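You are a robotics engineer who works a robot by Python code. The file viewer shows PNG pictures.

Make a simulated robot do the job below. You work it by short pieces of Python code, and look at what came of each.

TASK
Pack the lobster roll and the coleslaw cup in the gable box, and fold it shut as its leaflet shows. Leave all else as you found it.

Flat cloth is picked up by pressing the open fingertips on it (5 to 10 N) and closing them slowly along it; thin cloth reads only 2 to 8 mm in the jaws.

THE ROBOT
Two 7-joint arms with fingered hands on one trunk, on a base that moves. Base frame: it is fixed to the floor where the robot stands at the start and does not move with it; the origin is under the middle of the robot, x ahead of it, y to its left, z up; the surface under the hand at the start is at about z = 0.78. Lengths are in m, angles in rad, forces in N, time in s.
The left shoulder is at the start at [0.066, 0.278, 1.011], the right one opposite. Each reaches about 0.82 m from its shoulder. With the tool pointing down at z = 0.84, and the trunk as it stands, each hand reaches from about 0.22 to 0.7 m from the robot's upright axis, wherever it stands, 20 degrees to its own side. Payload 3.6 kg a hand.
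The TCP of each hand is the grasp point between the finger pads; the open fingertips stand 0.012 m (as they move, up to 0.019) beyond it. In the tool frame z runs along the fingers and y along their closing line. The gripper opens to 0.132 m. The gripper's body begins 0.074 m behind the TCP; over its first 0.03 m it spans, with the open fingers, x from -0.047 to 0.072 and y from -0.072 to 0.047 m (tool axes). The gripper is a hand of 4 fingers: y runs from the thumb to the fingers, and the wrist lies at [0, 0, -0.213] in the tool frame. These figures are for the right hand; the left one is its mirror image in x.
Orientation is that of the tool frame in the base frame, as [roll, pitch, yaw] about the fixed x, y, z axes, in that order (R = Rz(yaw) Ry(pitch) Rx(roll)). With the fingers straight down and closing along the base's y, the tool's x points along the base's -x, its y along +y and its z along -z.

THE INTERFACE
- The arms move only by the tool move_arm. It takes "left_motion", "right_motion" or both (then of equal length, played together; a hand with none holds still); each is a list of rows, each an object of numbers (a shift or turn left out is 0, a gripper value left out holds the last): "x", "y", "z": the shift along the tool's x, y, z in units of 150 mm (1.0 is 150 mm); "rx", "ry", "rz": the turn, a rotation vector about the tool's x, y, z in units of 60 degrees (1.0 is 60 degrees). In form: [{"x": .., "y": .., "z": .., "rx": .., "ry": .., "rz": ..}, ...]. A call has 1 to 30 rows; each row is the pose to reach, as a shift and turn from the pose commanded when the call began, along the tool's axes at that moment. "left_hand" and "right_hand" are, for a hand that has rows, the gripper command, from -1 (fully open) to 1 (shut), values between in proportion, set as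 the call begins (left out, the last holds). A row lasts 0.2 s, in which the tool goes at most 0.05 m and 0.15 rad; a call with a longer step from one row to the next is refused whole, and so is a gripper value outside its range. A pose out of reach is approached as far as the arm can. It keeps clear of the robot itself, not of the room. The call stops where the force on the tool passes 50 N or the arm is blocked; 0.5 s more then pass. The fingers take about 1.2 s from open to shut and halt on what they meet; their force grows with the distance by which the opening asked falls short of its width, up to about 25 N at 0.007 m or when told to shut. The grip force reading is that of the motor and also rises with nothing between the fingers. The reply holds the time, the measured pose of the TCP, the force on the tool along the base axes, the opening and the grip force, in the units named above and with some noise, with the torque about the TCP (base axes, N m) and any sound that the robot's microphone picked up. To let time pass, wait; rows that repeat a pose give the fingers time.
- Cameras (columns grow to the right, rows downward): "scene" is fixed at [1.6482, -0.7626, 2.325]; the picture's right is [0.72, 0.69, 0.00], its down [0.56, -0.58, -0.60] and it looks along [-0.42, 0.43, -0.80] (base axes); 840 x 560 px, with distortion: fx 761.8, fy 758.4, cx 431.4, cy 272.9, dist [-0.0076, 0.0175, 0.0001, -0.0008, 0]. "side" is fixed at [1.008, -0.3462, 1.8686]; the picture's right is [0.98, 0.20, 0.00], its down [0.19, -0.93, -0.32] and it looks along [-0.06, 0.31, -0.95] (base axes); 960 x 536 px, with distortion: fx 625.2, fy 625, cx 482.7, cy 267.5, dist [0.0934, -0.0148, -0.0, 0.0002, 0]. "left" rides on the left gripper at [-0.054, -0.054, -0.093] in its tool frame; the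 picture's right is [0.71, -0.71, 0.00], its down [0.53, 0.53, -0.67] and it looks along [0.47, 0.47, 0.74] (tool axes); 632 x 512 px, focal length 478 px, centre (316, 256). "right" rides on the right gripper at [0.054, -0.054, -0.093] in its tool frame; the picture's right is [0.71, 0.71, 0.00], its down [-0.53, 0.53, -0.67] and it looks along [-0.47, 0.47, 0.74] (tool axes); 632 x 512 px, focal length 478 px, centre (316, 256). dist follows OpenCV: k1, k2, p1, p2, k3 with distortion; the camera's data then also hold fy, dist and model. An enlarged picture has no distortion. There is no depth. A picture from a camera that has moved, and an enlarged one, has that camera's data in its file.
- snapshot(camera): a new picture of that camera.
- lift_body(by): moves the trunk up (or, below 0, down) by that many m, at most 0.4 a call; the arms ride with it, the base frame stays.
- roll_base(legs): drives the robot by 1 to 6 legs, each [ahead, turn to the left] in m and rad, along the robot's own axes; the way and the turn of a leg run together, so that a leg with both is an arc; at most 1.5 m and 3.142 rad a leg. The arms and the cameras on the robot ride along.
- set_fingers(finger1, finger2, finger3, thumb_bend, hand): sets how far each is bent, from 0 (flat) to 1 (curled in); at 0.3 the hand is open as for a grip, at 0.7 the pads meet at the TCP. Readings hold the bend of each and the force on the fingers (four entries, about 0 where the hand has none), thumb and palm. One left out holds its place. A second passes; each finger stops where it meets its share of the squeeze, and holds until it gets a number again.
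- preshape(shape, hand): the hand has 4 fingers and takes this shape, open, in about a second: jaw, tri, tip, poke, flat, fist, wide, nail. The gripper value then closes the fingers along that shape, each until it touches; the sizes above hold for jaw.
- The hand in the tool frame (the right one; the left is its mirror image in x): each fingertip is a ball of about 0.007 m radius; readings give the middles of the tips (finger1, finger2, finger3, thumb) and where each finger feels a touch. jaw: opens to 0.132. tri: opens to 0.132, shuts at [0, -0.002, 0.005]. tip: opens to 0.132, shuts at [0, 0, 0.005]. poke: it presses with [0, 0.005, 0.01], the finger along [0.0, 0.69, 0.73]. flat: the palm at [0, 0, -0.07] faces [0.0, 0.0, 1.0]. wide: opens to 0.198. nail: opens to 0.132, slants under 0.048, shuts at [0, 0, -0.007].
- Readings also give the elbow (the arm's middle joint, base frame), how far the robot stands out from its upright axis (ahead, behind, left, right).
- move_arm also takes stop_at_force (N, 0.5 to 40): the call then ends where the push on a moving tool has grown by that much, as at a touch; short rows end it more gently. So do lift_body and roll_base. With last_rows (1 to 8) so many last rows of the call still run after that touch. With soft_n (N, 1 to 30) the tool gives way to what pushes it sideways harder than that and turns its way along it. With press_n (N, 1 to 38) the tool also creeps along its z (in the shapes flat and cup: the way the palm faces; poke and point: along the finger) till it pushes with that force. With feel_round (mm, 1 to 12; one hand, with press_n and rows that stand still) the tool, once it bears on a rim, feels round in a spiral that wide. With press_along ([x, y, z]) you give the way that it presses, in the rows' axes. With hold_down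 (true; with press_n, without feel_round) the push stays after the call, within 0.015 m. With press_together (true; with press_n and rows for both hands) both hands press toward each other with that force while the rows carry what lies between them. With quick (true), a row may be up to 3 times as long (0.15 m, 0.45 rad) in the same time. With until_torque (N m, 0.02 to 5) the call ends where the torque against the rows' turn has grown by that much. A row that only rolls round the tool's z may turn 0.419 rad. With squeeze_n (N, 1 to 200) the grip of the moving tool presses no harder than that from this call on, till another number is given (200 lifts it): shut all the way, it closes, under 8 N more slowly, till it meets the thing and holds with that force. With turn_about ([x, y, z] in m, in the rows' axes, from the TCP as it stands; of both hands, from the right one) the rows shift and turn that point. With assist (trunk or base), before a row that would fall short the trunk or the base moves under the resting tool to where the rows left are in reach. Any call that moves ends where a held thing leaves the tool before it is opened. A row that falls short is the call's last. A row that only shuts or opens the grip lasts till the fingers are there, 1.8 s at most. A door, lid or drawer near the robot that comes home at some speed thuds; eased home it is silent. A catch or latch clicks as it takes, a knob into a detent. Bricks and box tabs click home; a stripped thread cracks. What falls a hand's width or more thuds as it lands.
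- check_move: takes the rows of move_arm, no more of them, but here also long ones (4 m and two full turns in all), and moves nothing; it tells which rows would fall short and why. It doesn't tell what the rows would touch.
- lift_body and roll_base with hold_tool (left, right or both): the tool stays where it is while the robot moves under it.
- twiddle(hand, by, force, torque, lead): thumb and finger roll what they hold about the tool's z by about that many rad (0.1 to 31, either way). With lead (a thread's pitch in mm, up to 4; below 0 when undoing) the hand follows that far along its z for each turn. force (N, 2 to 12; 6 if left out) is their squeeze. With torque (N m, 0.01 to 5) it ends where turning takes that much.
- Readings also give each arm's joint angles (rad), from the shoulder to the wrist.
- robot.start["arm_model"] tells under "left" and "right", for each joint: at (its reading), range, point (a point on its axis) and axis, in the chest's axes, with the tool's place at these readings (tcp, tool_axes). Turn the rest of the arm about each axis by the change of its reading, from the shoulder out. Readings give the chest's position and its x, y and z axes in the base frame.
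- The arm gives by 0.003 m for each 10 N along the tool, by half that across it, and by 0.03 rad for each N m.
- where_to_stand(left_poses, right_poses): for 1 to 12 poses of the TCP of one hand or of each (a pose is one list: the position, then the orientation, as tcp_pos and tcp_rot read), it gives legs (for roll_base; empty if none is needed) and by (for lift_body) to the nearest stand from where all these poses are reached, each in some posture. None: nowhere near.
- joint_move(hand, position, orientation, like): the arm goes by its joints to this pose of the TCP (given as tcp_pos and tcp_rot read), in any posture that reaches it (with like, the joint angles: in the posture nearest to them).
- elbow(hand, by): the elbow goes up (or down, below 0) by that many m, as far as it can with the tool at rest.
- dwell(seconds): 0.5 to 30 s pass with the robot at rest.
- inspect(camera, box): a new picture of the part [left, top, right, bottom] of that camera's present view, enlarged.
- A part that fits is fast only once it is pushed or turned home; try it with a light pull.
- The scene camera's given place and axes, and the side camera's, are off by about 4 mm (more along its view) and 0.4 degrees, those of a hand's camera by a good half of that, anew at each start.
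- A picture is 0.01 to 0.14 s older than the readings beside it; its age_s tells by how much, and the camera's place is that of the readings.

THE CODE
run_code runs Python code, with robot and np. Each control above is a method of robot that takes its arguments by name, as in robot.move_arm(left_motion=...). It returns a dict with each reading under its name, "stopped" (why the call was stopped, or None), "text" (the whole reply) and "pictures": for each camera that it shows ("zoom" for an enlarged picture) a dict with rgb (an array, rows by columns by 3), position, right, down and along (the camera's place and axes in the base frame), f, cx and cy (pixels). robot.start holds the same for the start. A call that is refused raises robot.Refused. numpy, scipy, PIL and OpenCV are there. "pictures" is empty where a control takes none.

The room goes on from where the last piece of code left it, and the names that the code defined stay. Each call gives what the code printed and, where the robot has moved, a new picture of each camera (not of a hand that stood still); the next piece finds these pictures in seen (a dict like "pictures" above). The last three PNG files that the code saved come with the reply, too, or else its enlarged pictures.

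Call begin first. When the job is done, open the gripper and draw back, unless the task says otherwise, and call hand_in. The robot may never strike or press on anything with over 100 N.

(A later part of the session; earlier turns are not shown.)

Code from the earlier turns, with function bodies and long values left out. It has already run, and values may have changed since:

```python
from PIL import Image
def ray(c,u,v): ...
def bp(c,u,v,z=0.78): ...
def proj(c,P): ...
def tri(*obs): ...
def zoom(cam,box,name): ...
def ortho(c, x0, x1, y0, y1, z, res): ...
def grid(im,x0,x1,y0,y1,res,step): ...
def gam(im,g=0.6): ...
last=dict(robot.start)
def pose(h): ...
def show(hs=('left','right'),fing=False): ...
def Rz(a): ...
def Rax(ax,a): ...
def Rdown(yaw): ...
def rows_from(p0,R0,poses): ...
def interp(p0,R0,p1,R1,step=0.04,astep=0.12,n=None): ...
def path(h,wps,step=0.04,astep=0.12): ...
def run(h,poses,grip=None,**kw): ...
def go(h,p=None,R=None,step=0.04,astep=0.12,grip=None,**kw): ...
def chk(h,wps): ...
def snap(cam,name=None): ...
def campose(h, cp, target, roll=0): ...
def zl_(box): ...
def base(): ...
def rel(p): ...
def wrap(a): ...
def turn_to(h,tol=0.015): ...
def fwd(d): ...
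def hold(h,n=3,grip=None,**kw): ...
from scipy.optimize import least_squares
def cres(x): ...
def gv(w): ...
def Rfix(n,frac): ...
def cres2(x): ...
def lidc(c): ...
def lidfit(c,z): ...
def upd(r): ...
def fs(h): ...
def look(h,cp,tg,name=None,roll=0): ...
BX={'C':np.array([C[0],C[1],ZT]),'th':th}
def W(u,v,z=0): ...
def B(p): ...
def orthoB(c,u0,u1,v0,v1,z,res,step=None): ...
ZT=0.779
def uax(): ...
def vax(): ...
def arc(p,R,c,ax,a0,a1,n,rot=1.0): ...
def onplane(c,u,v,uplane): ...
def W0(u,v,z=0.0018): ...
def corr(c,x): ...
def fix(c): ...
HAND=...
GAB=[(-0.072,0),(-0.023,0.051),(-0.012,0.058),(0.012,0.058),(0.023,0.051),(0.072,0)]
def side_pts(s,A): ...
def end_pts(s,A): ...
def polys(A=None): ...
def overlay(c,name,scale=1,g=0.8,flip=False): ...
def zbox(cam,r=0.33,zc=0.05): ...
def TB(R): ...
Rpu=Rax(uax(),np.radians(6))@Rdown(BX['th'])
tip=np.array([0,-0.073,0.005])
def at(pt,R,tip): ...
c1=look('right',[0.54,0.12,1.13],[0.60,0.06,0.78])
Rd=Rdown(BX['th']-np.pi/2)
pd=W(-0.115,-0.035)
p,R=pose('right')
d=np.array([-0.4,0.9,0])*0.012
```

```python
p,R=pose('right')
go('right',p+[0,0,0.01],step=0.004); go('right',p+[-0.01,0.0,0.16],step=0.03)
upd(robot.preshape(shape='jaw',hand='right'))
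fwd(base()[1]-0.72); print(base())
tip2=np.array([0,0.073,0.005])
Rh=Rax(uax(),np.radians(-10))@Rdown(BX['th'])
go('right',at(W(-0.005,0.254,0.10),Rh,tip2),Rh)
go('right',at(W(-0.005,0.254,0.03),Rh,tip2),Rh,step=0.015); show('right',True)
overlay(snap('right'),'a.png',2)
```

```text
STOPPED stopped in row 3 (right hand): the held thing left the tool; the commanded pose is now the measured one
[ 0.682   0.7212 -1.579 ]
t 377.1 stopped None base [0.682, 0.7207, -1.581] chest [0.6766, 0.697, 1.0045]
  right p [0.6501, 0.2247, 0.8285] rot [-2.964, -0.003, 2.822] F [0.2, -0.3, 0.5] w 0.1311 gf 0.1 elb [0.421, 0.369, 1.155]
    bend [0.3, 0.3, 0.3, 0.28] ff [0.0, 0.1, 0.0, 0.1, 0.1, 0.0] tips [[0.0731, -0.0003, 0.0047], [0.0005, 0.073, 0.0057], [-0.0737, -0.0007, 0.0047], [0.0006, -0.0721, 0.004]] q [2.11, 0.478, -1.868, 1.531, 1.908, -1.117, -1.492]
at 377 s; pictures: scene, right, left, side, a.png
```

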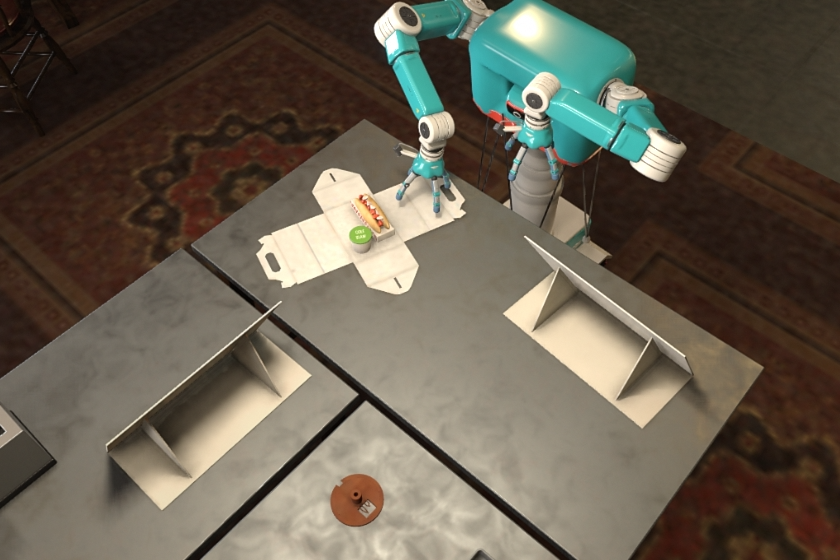

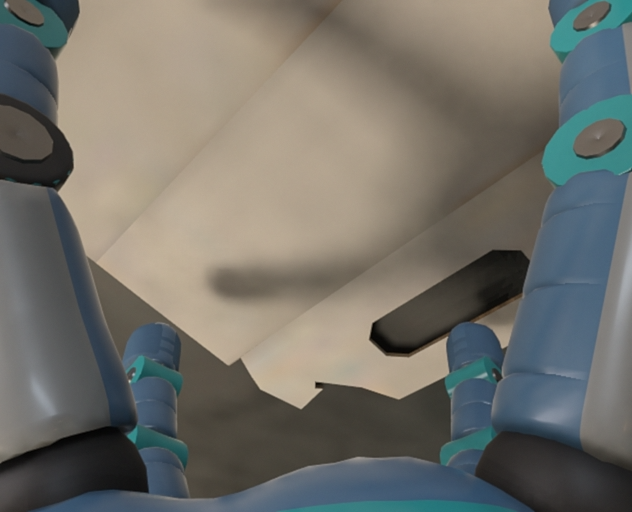

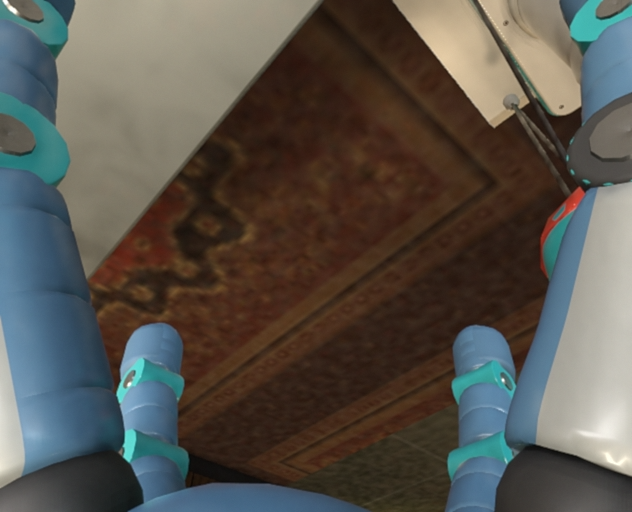

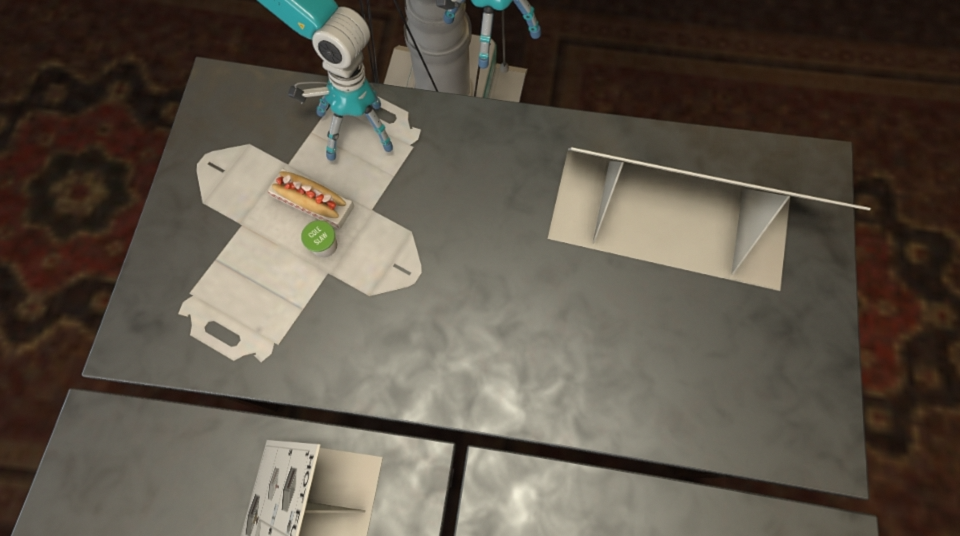

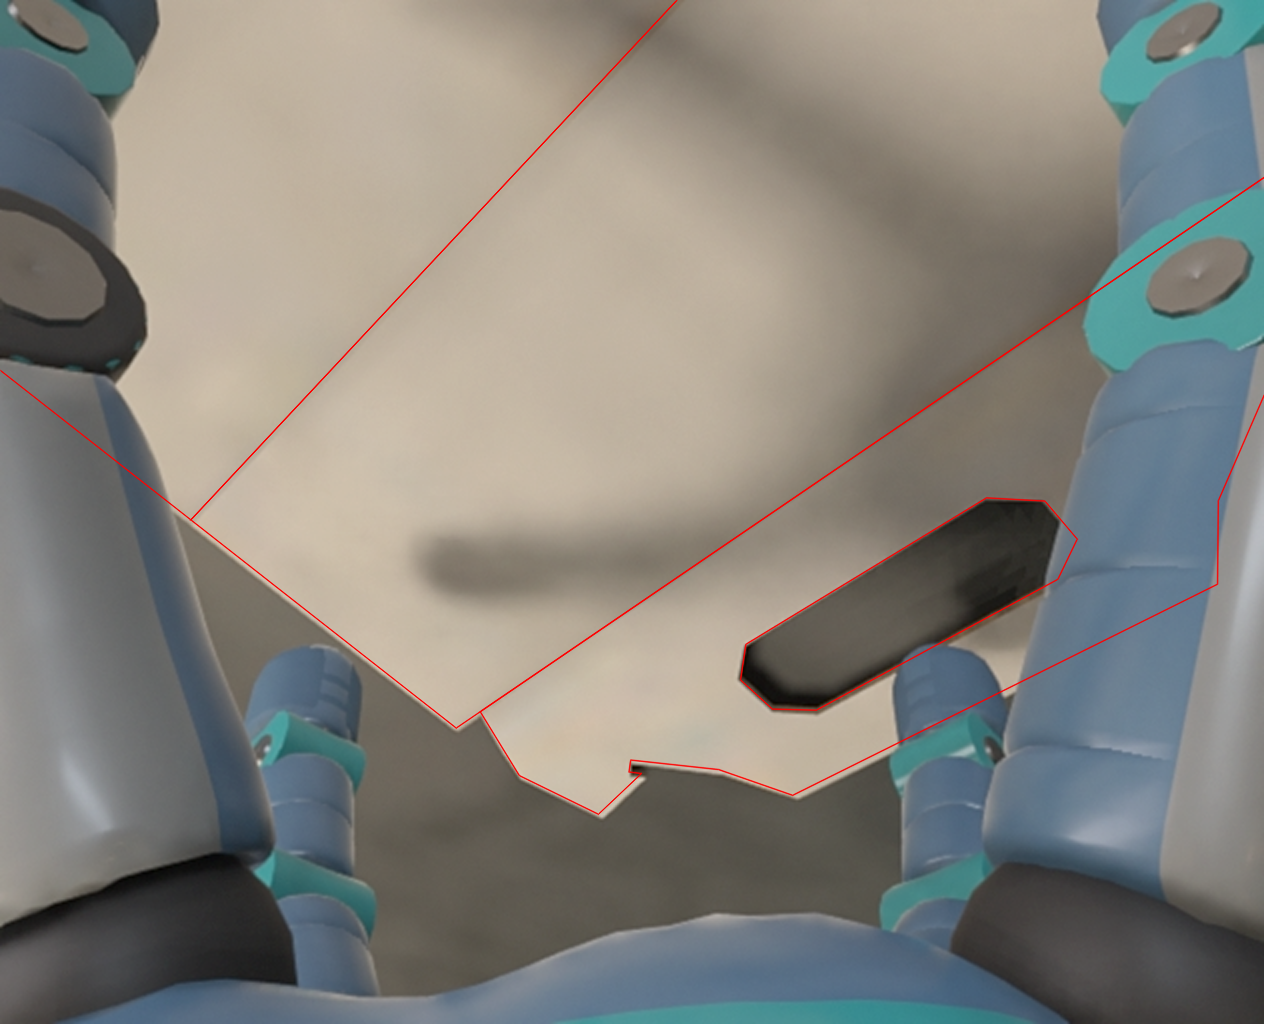

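```python
class Halt(Exception): pass
def run(h,poses,grip=None,**kw):
    r=None
    for i in range(0,len(poses),30):
        p0,R0=pose(h); a={h+'_motion':rows_from(p0,R0,poses[i:i+30])}
        if grip is not None: a[h+'_hand']=grip
        r=upd(robot.move_arm(**a,**kw))
        if r['stopped']:
            print('STOPPED',r['stopped'][:110])
            if 'as much as was asked' not in r['stopped']: raise Halt(r['stopped'])
            break
    return r
def go(h,p=None,R=None,step=0.04,astep=0.12,grip=None,**kw):
    r=run(h,path(h,[(p,R)],step,astep),grip,**kw)
    if p is not None and not r['stopped']:
        e=np.linalg.norm(pose(h)[0]-p)
        if e>0.004: print('off by',round(e,4))
        if e>0.015: print([l for l in r['text'].split('\n') if 'short' in l]); raise Halt('fell short')
    return r
def tipsB(h):
    p,R=pose(h); return np.array([B(p+R@np.array(t)) for t in last[h+'_fingertips']])
r=go('right',at(W(-0.003,0.254,0.009),Rh,tip2),Rh,step=0.003,stop_at_force=2.5); print(tipsB('right')); fs('right')
if not r['stopped']:
    go('right',at(W(-0.003,0.274,0.009),Rh,tip2),Rh,step=0.002); print(tipsB('right')[1]); fs('right')
    snap('right','a.png')
```

```text
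[[-0.0744  0.1836  0.0218]
 [-0.0017  0.2555  0.0078]
 [ 0.0724  0.1832  0.0217]
 [-0.0019  0.113   0.0351]]
    right w 0.1311 ff [0.1, 0.1, 0.0, 0.1, 0.0, 0.0] touch None F [0.2, 0.3, 0.2]
[-0.0046  0.2736  0.0068]
    right w 0.1308 ff [0.0, 1.3, 0.1, 0.1, 0.1, 0.0] touch [None, [0.0011, 0.079, 0.0029], None, None] F [-0.4, -0.3, -1.4]
at 381 s; pictures: scene, right, side, a.png
```

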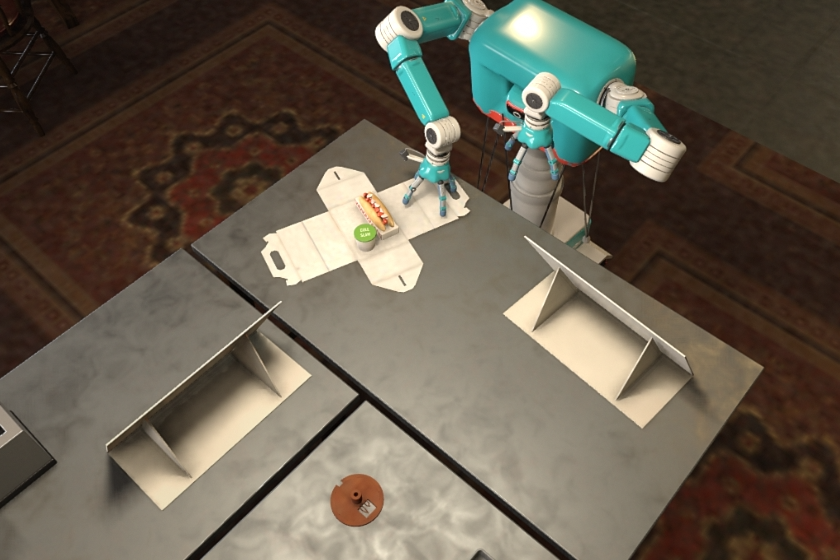

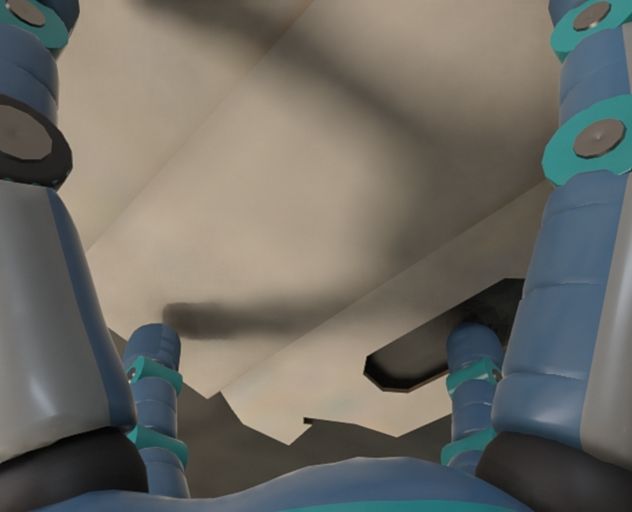

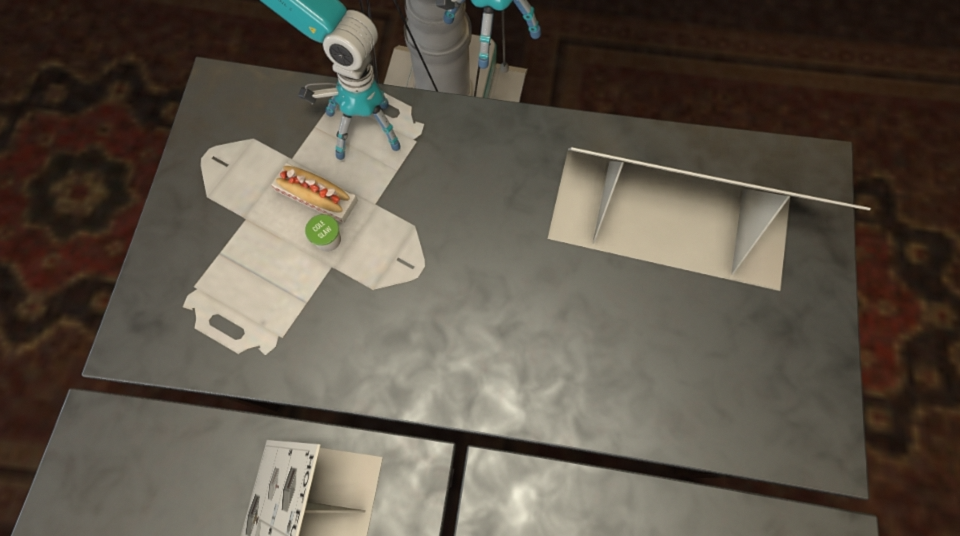

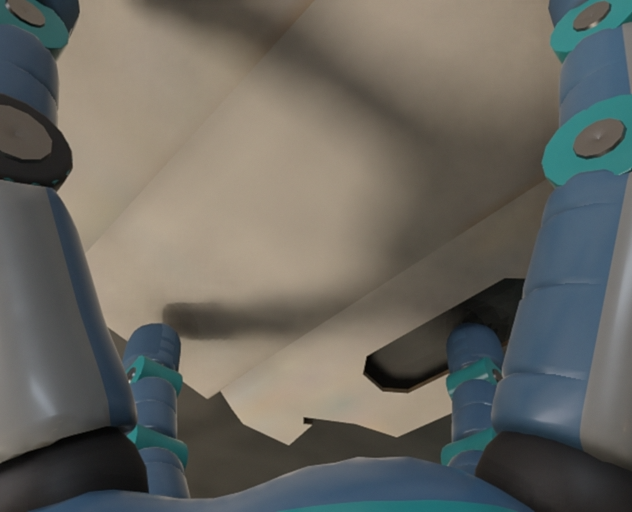

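```python
go('right',at(W(-0.003,0.345,0.0095),Rh,tip2),Rh,step=0.004); print(tipsB('right')[1]); fs('right')
go('right',at(W(-0.003,0.342,0.0095),Rh,tip2),Rh,step=0.004)
go('right',at(W(-0.003,0.342,0.05),Rh,tip2),Rh,step=0.01)
BX['C']=W(0,0.087)
go('right',[0.45,0.36,0.95],Rdown(-np.pi/2))
from scipy.ndimage import map_coordinates, gaussian_filter
def edges_flat(parts):
    E=[]
    for k in parts:
        s=1 if k[0]=='+' else -1
        if k[1]=='u':
            pts=[(0.0945,-0.072),(0.182,-0.072)]+[(0.182+t,v) for v,t in GAB[1:]]+[(0.0945,0.072)]
            pts=[(s*a,b,0.0018) for a,b in pts]
        else:
            pts=[(-0.0945,0.072),(-0.0945,0.2225)]+[(u,0.2225+t) for u,t in HAND]+[(0.0945,0.2225),(0.0945,0.072)]
            pts=[(a,s*b,0.0018) for a,b in pts]
        E+=list(zip(pts[:-1],pts[1:]))
    return E
def fitpose(cams,E,rng=(14,7,3)):
    S=[];T=[]
    for a,b in E:
        a,b=np.array(a),np.array(b); L=np.linalg.norm(b-a)
        if L<0.012: continue
        for t in np.linspace(0.15,0.85,max(2,int(L/0.008))): S.append(a+(b-a)*t); T.append((b-a)/L)
    S,T=np.array(S),np.array(T); x=np.array([BX['C'][0],BX['C'][1],BX['th']])
    def Wp(x,Q): return np.array([x[0],x[1],ZT])+Q@Rz(x[2]).T
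    cams=[fix(c) for c in cams]; G=[gaussian_filter(c['rgb'].astype(float).mean(2),1.0) for c in cams]
    for r in rng:
        O=[]
        for c,g in zip(cams,G):
            m=proj(c,Wp(x,S)); t=proj(c,Wp(x,S+T*0.002))-m; n=np.stack([-t[:,1],t[:,0]],1); n/=np.linalg.norm(n,axis=1)[:,None]
            ds=np.arange(-r,r+0.01,0.25); P=m[:,None,:]+n[:,None,:]*ds[None,:,None]
            I=map_coordinates(g,[P[...,1],P[...,0]],order=1,mode='nearest'); D=np.abs(np.gradient(I,axis=1))*4
            j=D.argmax(1); ok=(D.max(1)>6)&(m[:,0]>3)&(m[:,1]>3)&(m[:,0]<g.shape[1]-3)&(m[:,1]<g.shape[0]-3)
            O.append((c,ok,P[np.arange(len(j)),j],n))
        s=least_squares(lambda x:np.concatenate([((proj(c,Wp(x,S))-q)*n).sum(1)[ok] for c,ok,q,n in O]),x,loss='cauchy',f_scale=1.0,x_scale=[1e-3,1e-3,5e-3]); x=s.x
    print('fit',x,'d',x-np.array([BX['C'][0],BX['C'][1],BX['th']]),'inl',(np.abs(s.fun)<1.5).sum(),'of',len(s.fun))
    BX['C']=np.array([x[0],x[1],ZT]); BX['th']=x[2]
zs=zbox('side'); zs2=zbox('scene'); fitpose([zs,zs2],edges_flat(['+u','-u','-v']))
overlay(zs,'a.png'); overlay(zs2,'b.png')
```

```text
[-0.0039  0.3436  0.0092]
    right w 0.1311 ff [0.0, 0.5, 0.0, 0.0, 0.1, 0.0] touch [None, [-0.0016, 0.0784, 0.0028], None, None] F [-0.4, -1.0, -0.7]
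fit [ 0.6193  0.1302 -0.3315] d [-0.0052 -0.0016 -0.0122] inl 297 of 297
at 390 s; pictures: scene, right, side, a.png, b.png
```

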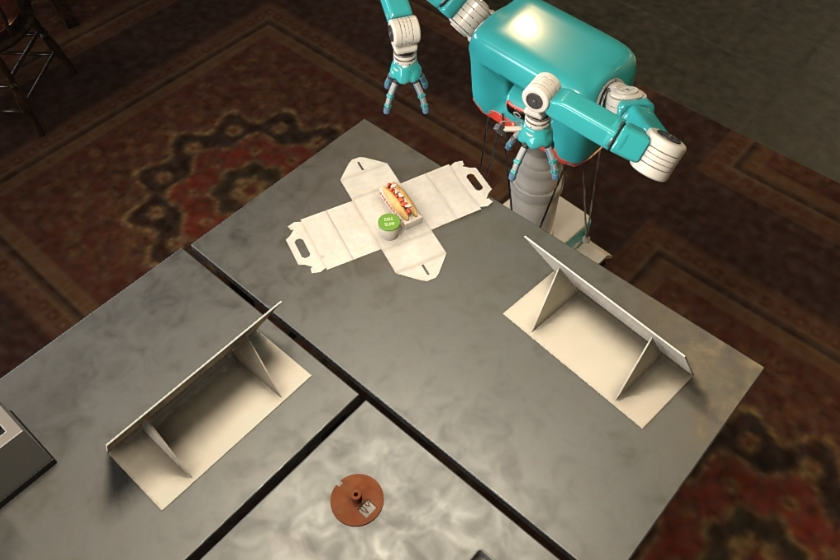

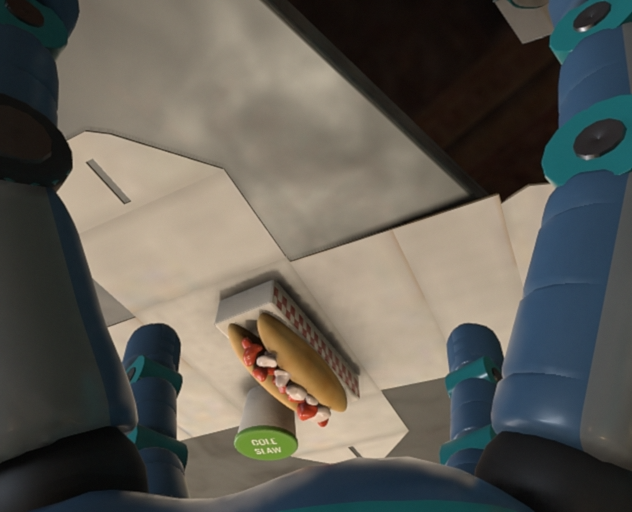

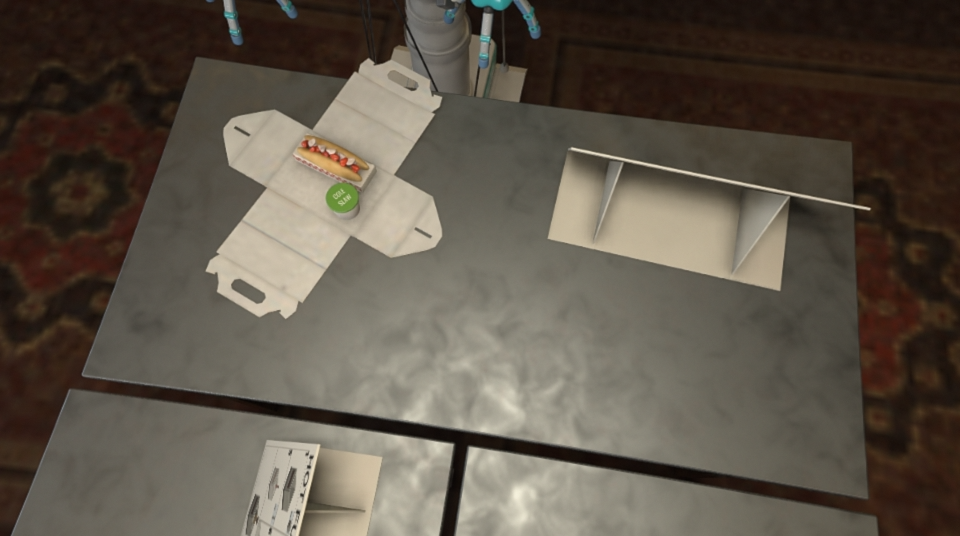

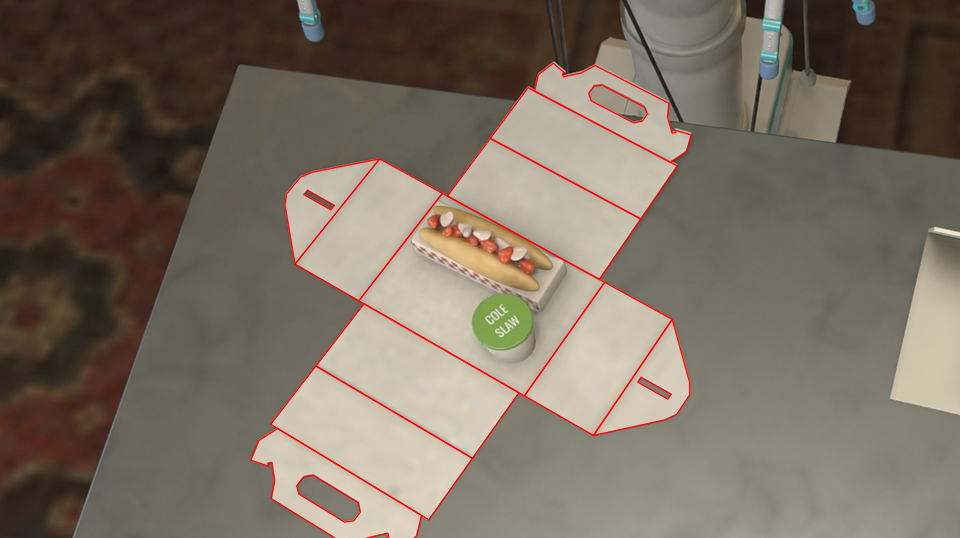

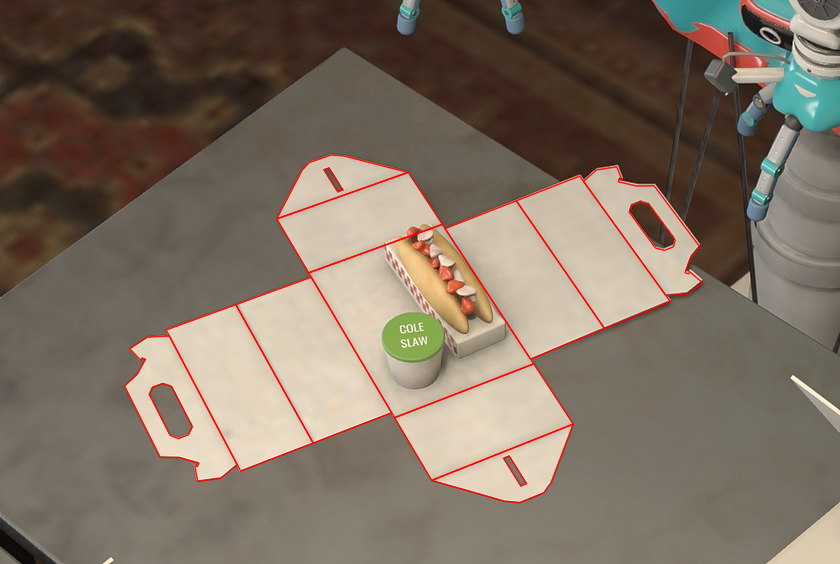

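```python
fwd(base()[1]-0.765); print(base())
hold('left',1,squeeze_n=25)
upd(robot.preshape(shape='wide',hand='left'))
upd(robot.set_fingers(finger2=0.6,hand='left')); upd(robot.dwell(seconds=1)); show('left',True)
hk=np.array(last['left_fingertips'][1])
def hookpose(phi,rho,tilt,s=1,u=0.0,tip=None):
    ph=np.radians(phi); R=Rax(uax(),-s*np.radians(tilt))@Rdown(BX['th']+(0 if s>0 else np.pi))
    return at(W(u,s*(0.072+rho*np.cos(ph)),0.001+rho*np.sin(ph)),R,hk if tip is None else tip),R
wp=[hookpose(20,0.25,15),hookpose(-3.5,0.235,18),hookpose(-4,0.198,18)]+[hookpose(p,0.197 if p<50 else 0.192,18+max(0,p-30)*0.25) for p in range(10,121,10)]
chk('left',wp)
```

```text
[ 0.6797  0.7653 -1.575 ]
t 395.3 stopped None base [0.6797, 0.765, -1.575] chest [0.6768, 0.7415, 1.0048]
  left p [0.8827, 0.4137, 0.9973] rot [-3.14, -0.002, 1.578] F [0.4, -0.8, -0.2] w 0.1326 gf 0.1 elb [1.1535, 0.4919, 1.1515]
    bend [0.0, 0.54, 0.0, 0.02] ff [0.0, 0.0, 0.0, 0.1, 0.0, 0.1] tips [[-0.1043, -0.0001, -0.0179], [-0.0001, 0.0314, 0.009], [0.1043, -0.0004, -0.0178], [-0.0005, -0.1035, -0.018]] q [1.894, 1.244, -1.105, 2.117, -1.021, 1.735, -0.187]
every row is in reach
left fingertips at the last pose, as now bent (base frame): [[0.707, 0.069, 0.987], [0.611, 0.108, 0.946], [0.511, 0.136, 0.987], [0.583, 0.028, 1.055]]
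at 395 s; pictures: scene, right, left, side
```

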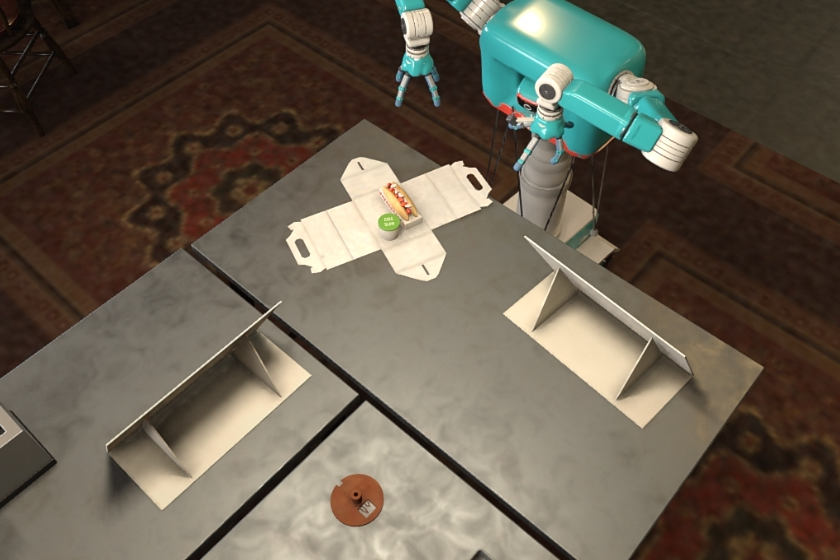

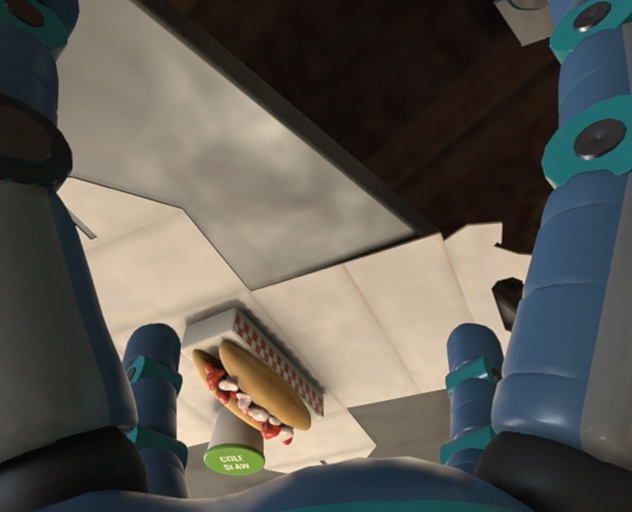

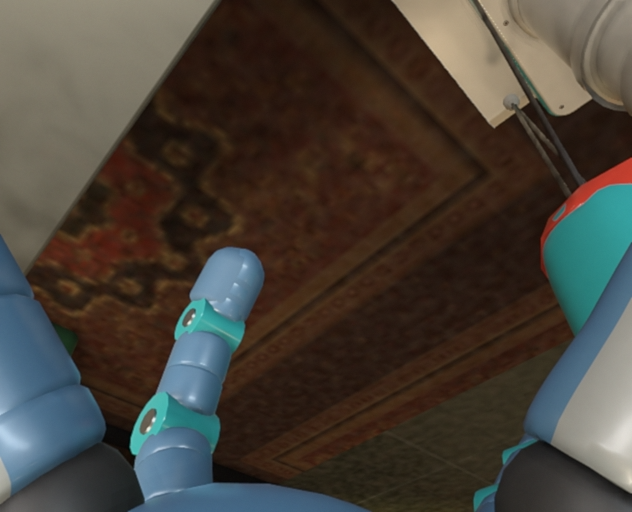

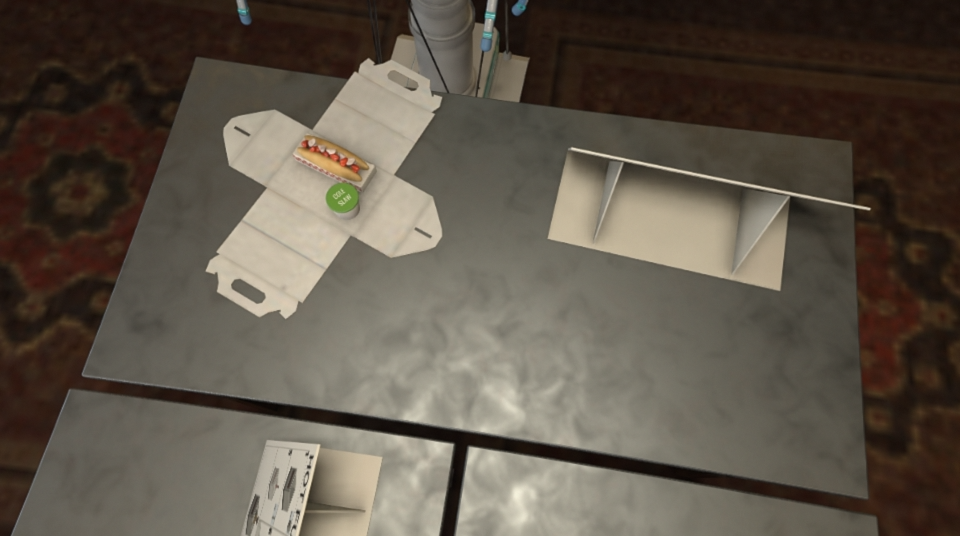

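```python
upd(robot.preshape(shape='wide',hand='right'))
show('left',True); hk=np.array(last['left_fingertips'][1])
c=look('right',W(-0.40,0.16,0.17),W(0,0.15,0.06))
go('left',*hookpose(20,0.26,15))
go('left',*hookpose(-3.5,0.24,18),step=0.015)
go('left',*hookpose(-4,0.198,18),step=0.006); print(tipsB('left')); fs('left')
overlay(snap('right'),'a.png',2,flip=True)
```

```text
t 396.2 stopped None base [0.6797, 0.765, -1.575] chest [0.6768, 0.7415, 1.0048]
  left p [0.8827, 0.4137, 0.9973] rot [-3.14, -0.002, 1.578] F [-0.1, -0.2, -1.1] w 0.1326 gf 0.0 elb [1.1535, 0.4919, 1.1515]
    bend [0.0, 0.6, 0.0, 0.02] ff [0.0, 0.1, 0.0, 0.1, 0.1, 0.0] tips [[-0.1043, -0.0001, -0.0179], [-0.0003, 0.0235, 0.005], [0.1043, -0.0004, -0.0178], [0.0002, -0.1048, -0.0184]] q [1.894, 1.244, -1.105, 2.117, -1.021, 1.735, -0.187]
[[ 0.1049  0.251   0.0176]
 [ 0.0009  0.2666 -0.0113]
 [-0.1037  0.2513  0.018 ]
 [ 0.0002  0.152   0.0509]]
    left w 0.1326 ff [0.1, 0.1, 0.0, 0.0, 0.0, 0.0] touch None F [0.3, -0.4, 0.2]
at 404 s; pictures: scene, right, left, side, a.png
```

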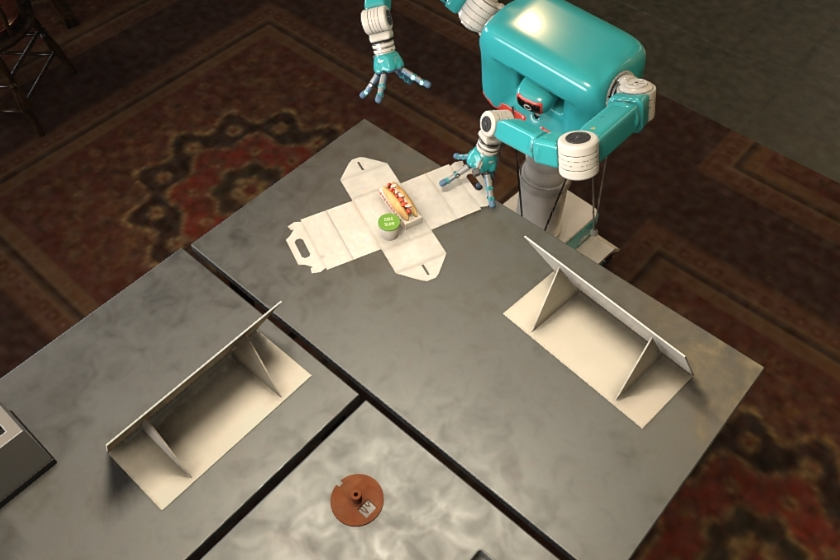

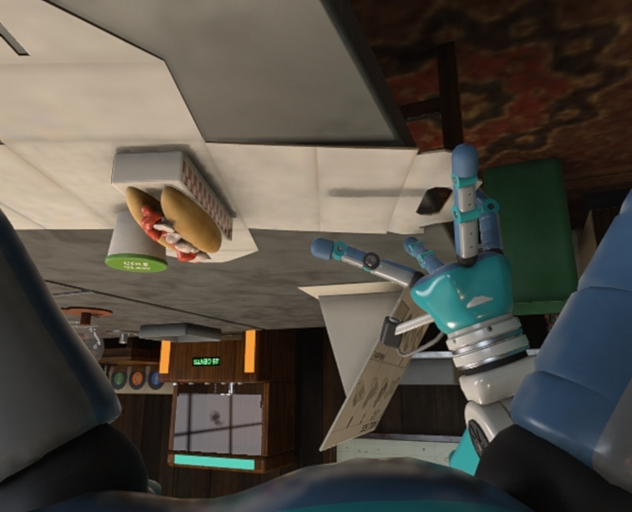

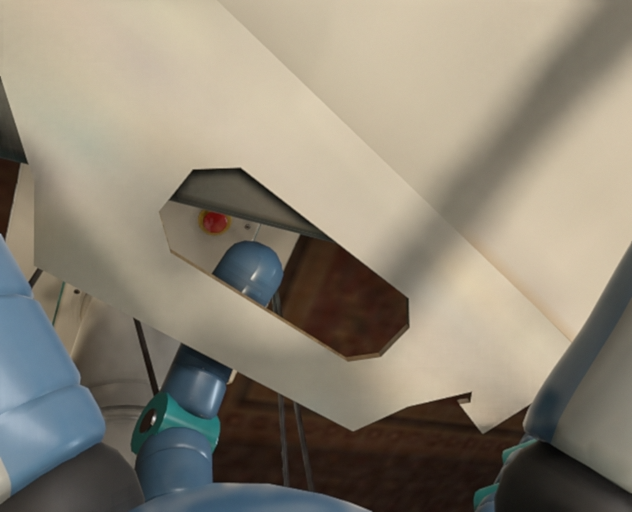

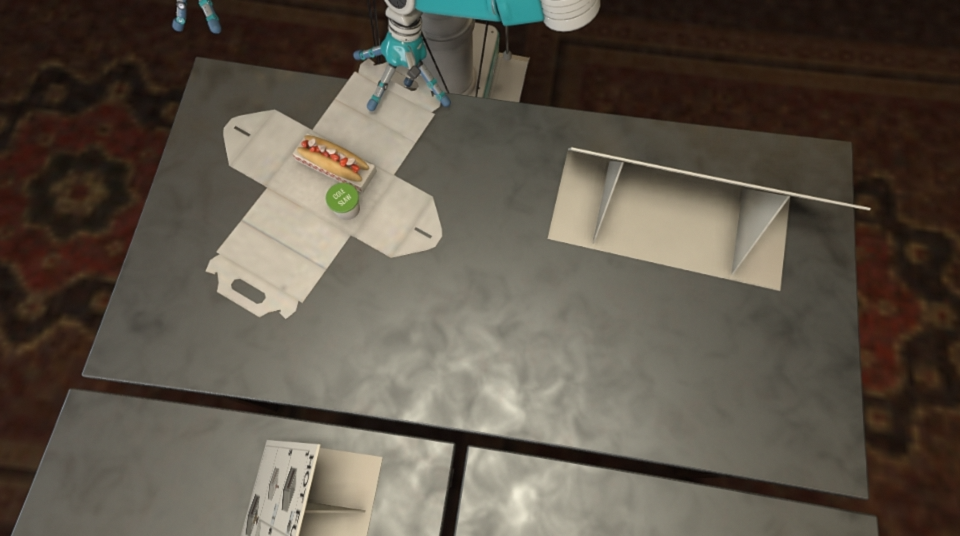

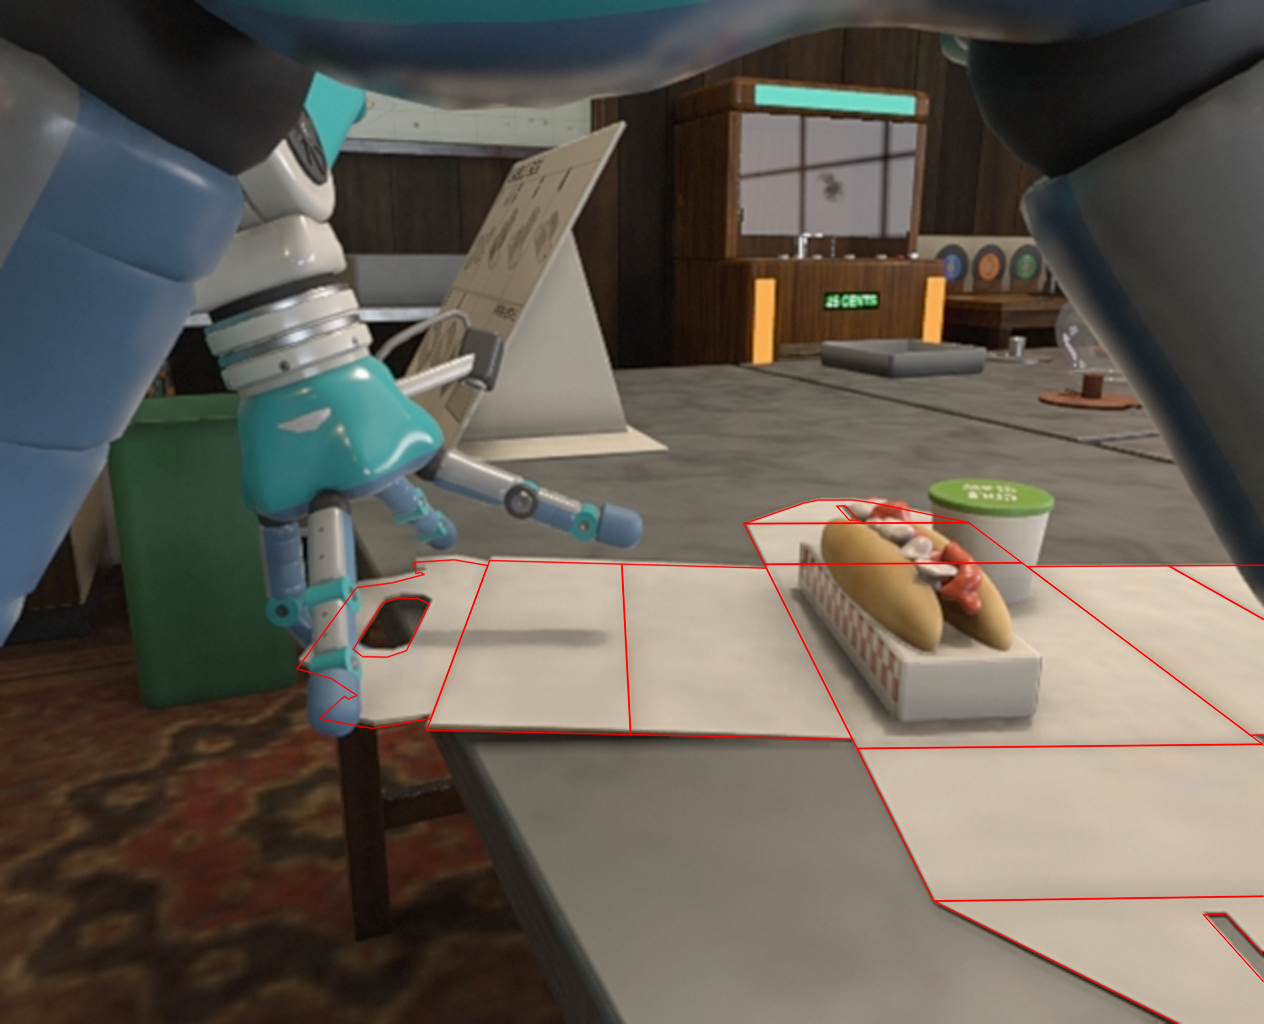

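```python
def tiltf(p): return 18+max(0,p-30)*0.25
run('left',[hookpose(p,0.2,tiltf(p)) for p in np.arange(-2,60.1,2.5)])
upd(robot.dwell(seconds=1)); print(tipsB('left')[1]); fs('left')
cr=snap('right'); overlay(cr,'a.png',2,flip=True)
```

```text
[-0.0014  0.176   0.176 ]
    left w 0.1326 ff [0.0, 0.4, 0.1, 0.1, 0.0, 0.0] touch [None, [-0.0003, 0.011, 0.0033], None, None] F [-0.01, 0.48, -0.13]
at 411 s; pictures: scene, left, side, a.png
```

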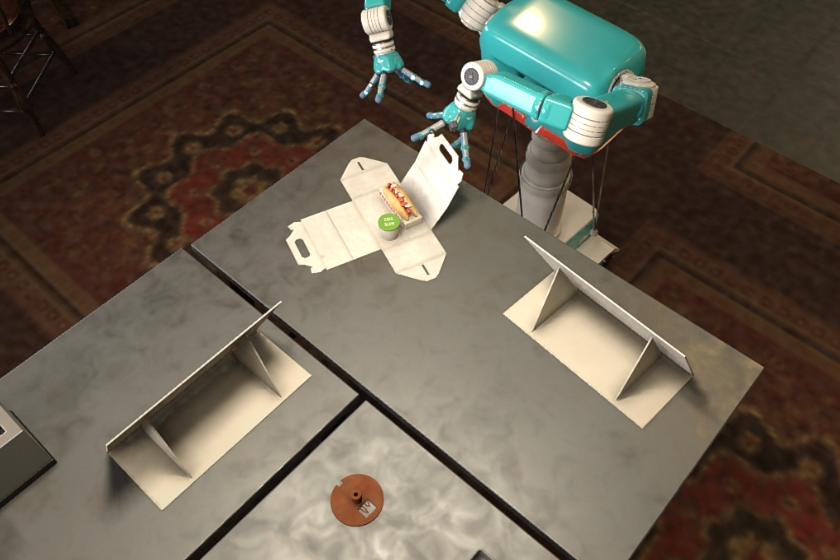

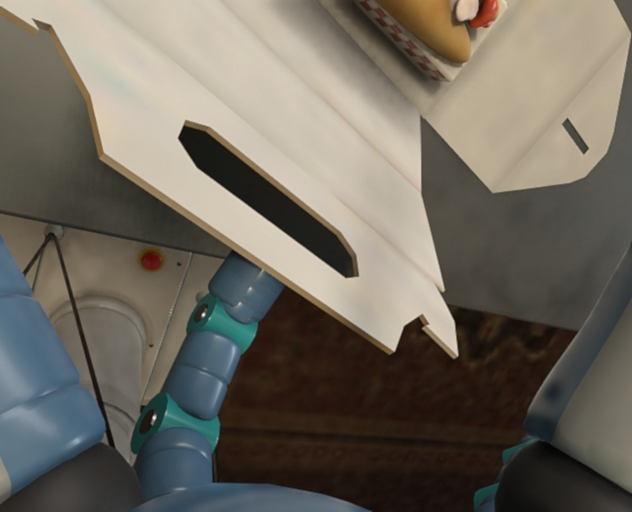

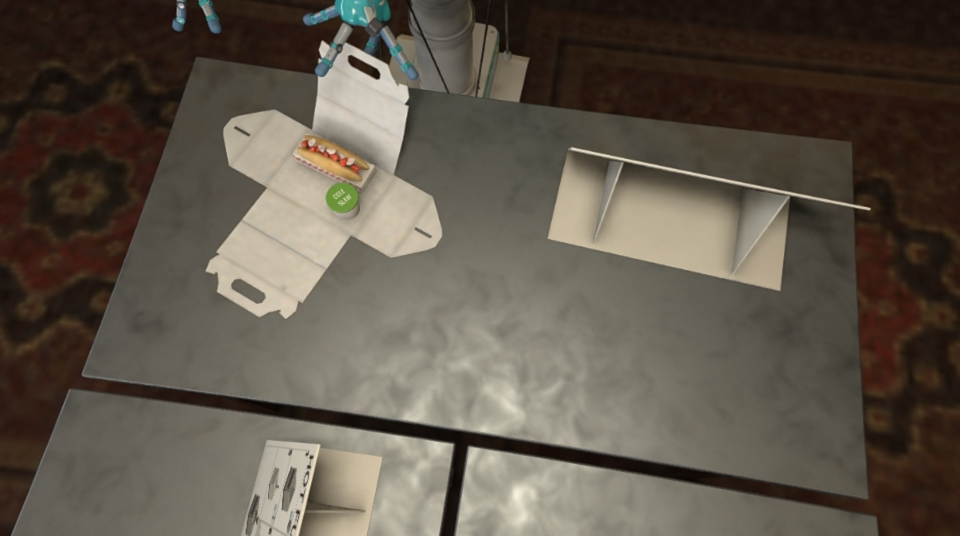

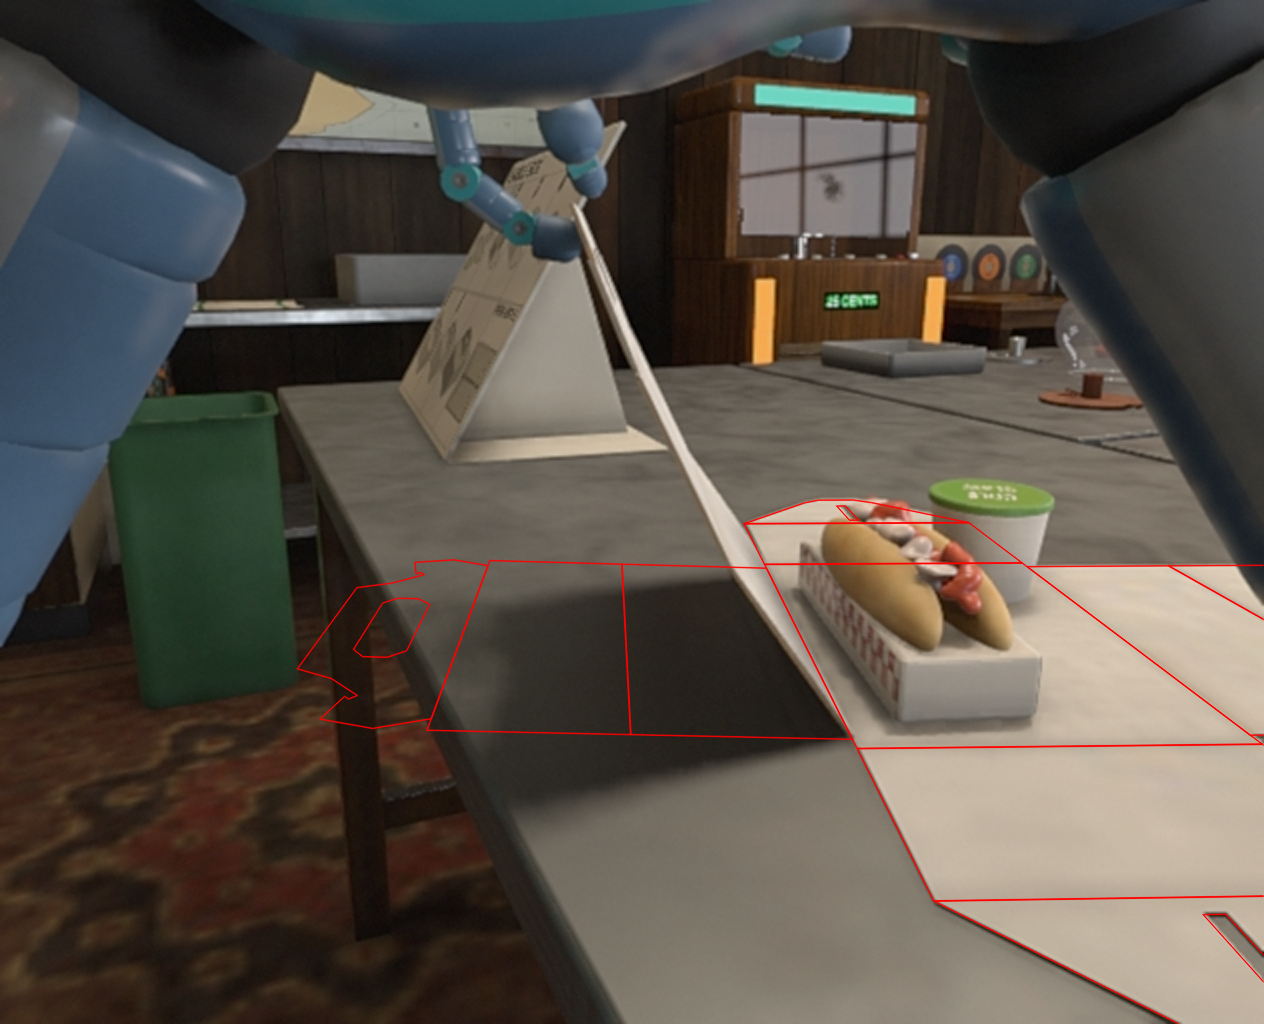

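```python
def unflip(u,v,c,scale=2):
    H,Wd=c['rgb'].shape[:2]; return (Wd*scale-1-u+0.5)/scale-0.5,(H*scale-1-v+0.5)/scale-0.5
def chain(c,px,ups,scale=2,flip=True,s=1):
    P=[onplane(c,*(unflip(u,v,c,scale) if flip else ((u+0.5)/scale-0.5,(v+0.5)/scale-0.5)),up) for (u,v),up in zip(px,ups)]
    P=np.array(P); d=np.diff(P,axis=0); A=np.degrees(np.arctan2(d[:,2],s*d[:,1]))
    print('pts',P[:,1:].round(4).tolist(),'len',np.hypot(d[:,1],d[:,2]).round(4),'ang',A.round(1)); return list(A)
chain(cr,[(852,738),(735,577),(637,375),(573,207)],[-0.0945]*3+[-0.047])
run('left',[hookpose(p,0.199,tiltf(p)) for p in np.arange(62.5,105.1,2.5)])
upd(robot.dwell(seconds=1)); print(tipsB('left')[1]); fs('left')
cr=snap('right'); overlay(cr,'a.png',2,flip=True)
```

```text
pts [[0.072, 0.0013], [0.1157, 0.0622], [0.1491, 0.1303], [0.1703, 0.1831]] len [0.0749 0.0759 0.0568] ang [54.3 63.9 68.1]
[-0.0008  0.0163  0.1954]
    left w 0.1326 ff [0.0, 0.4, 0.0, 0.0, 0.0, 0.0] touch [None, [0.0007, 0.0196, 0.0144], None, None] F [0.38, 0.29, 0.5]
at 417 s; pictures: scene, left, side, a.png
```

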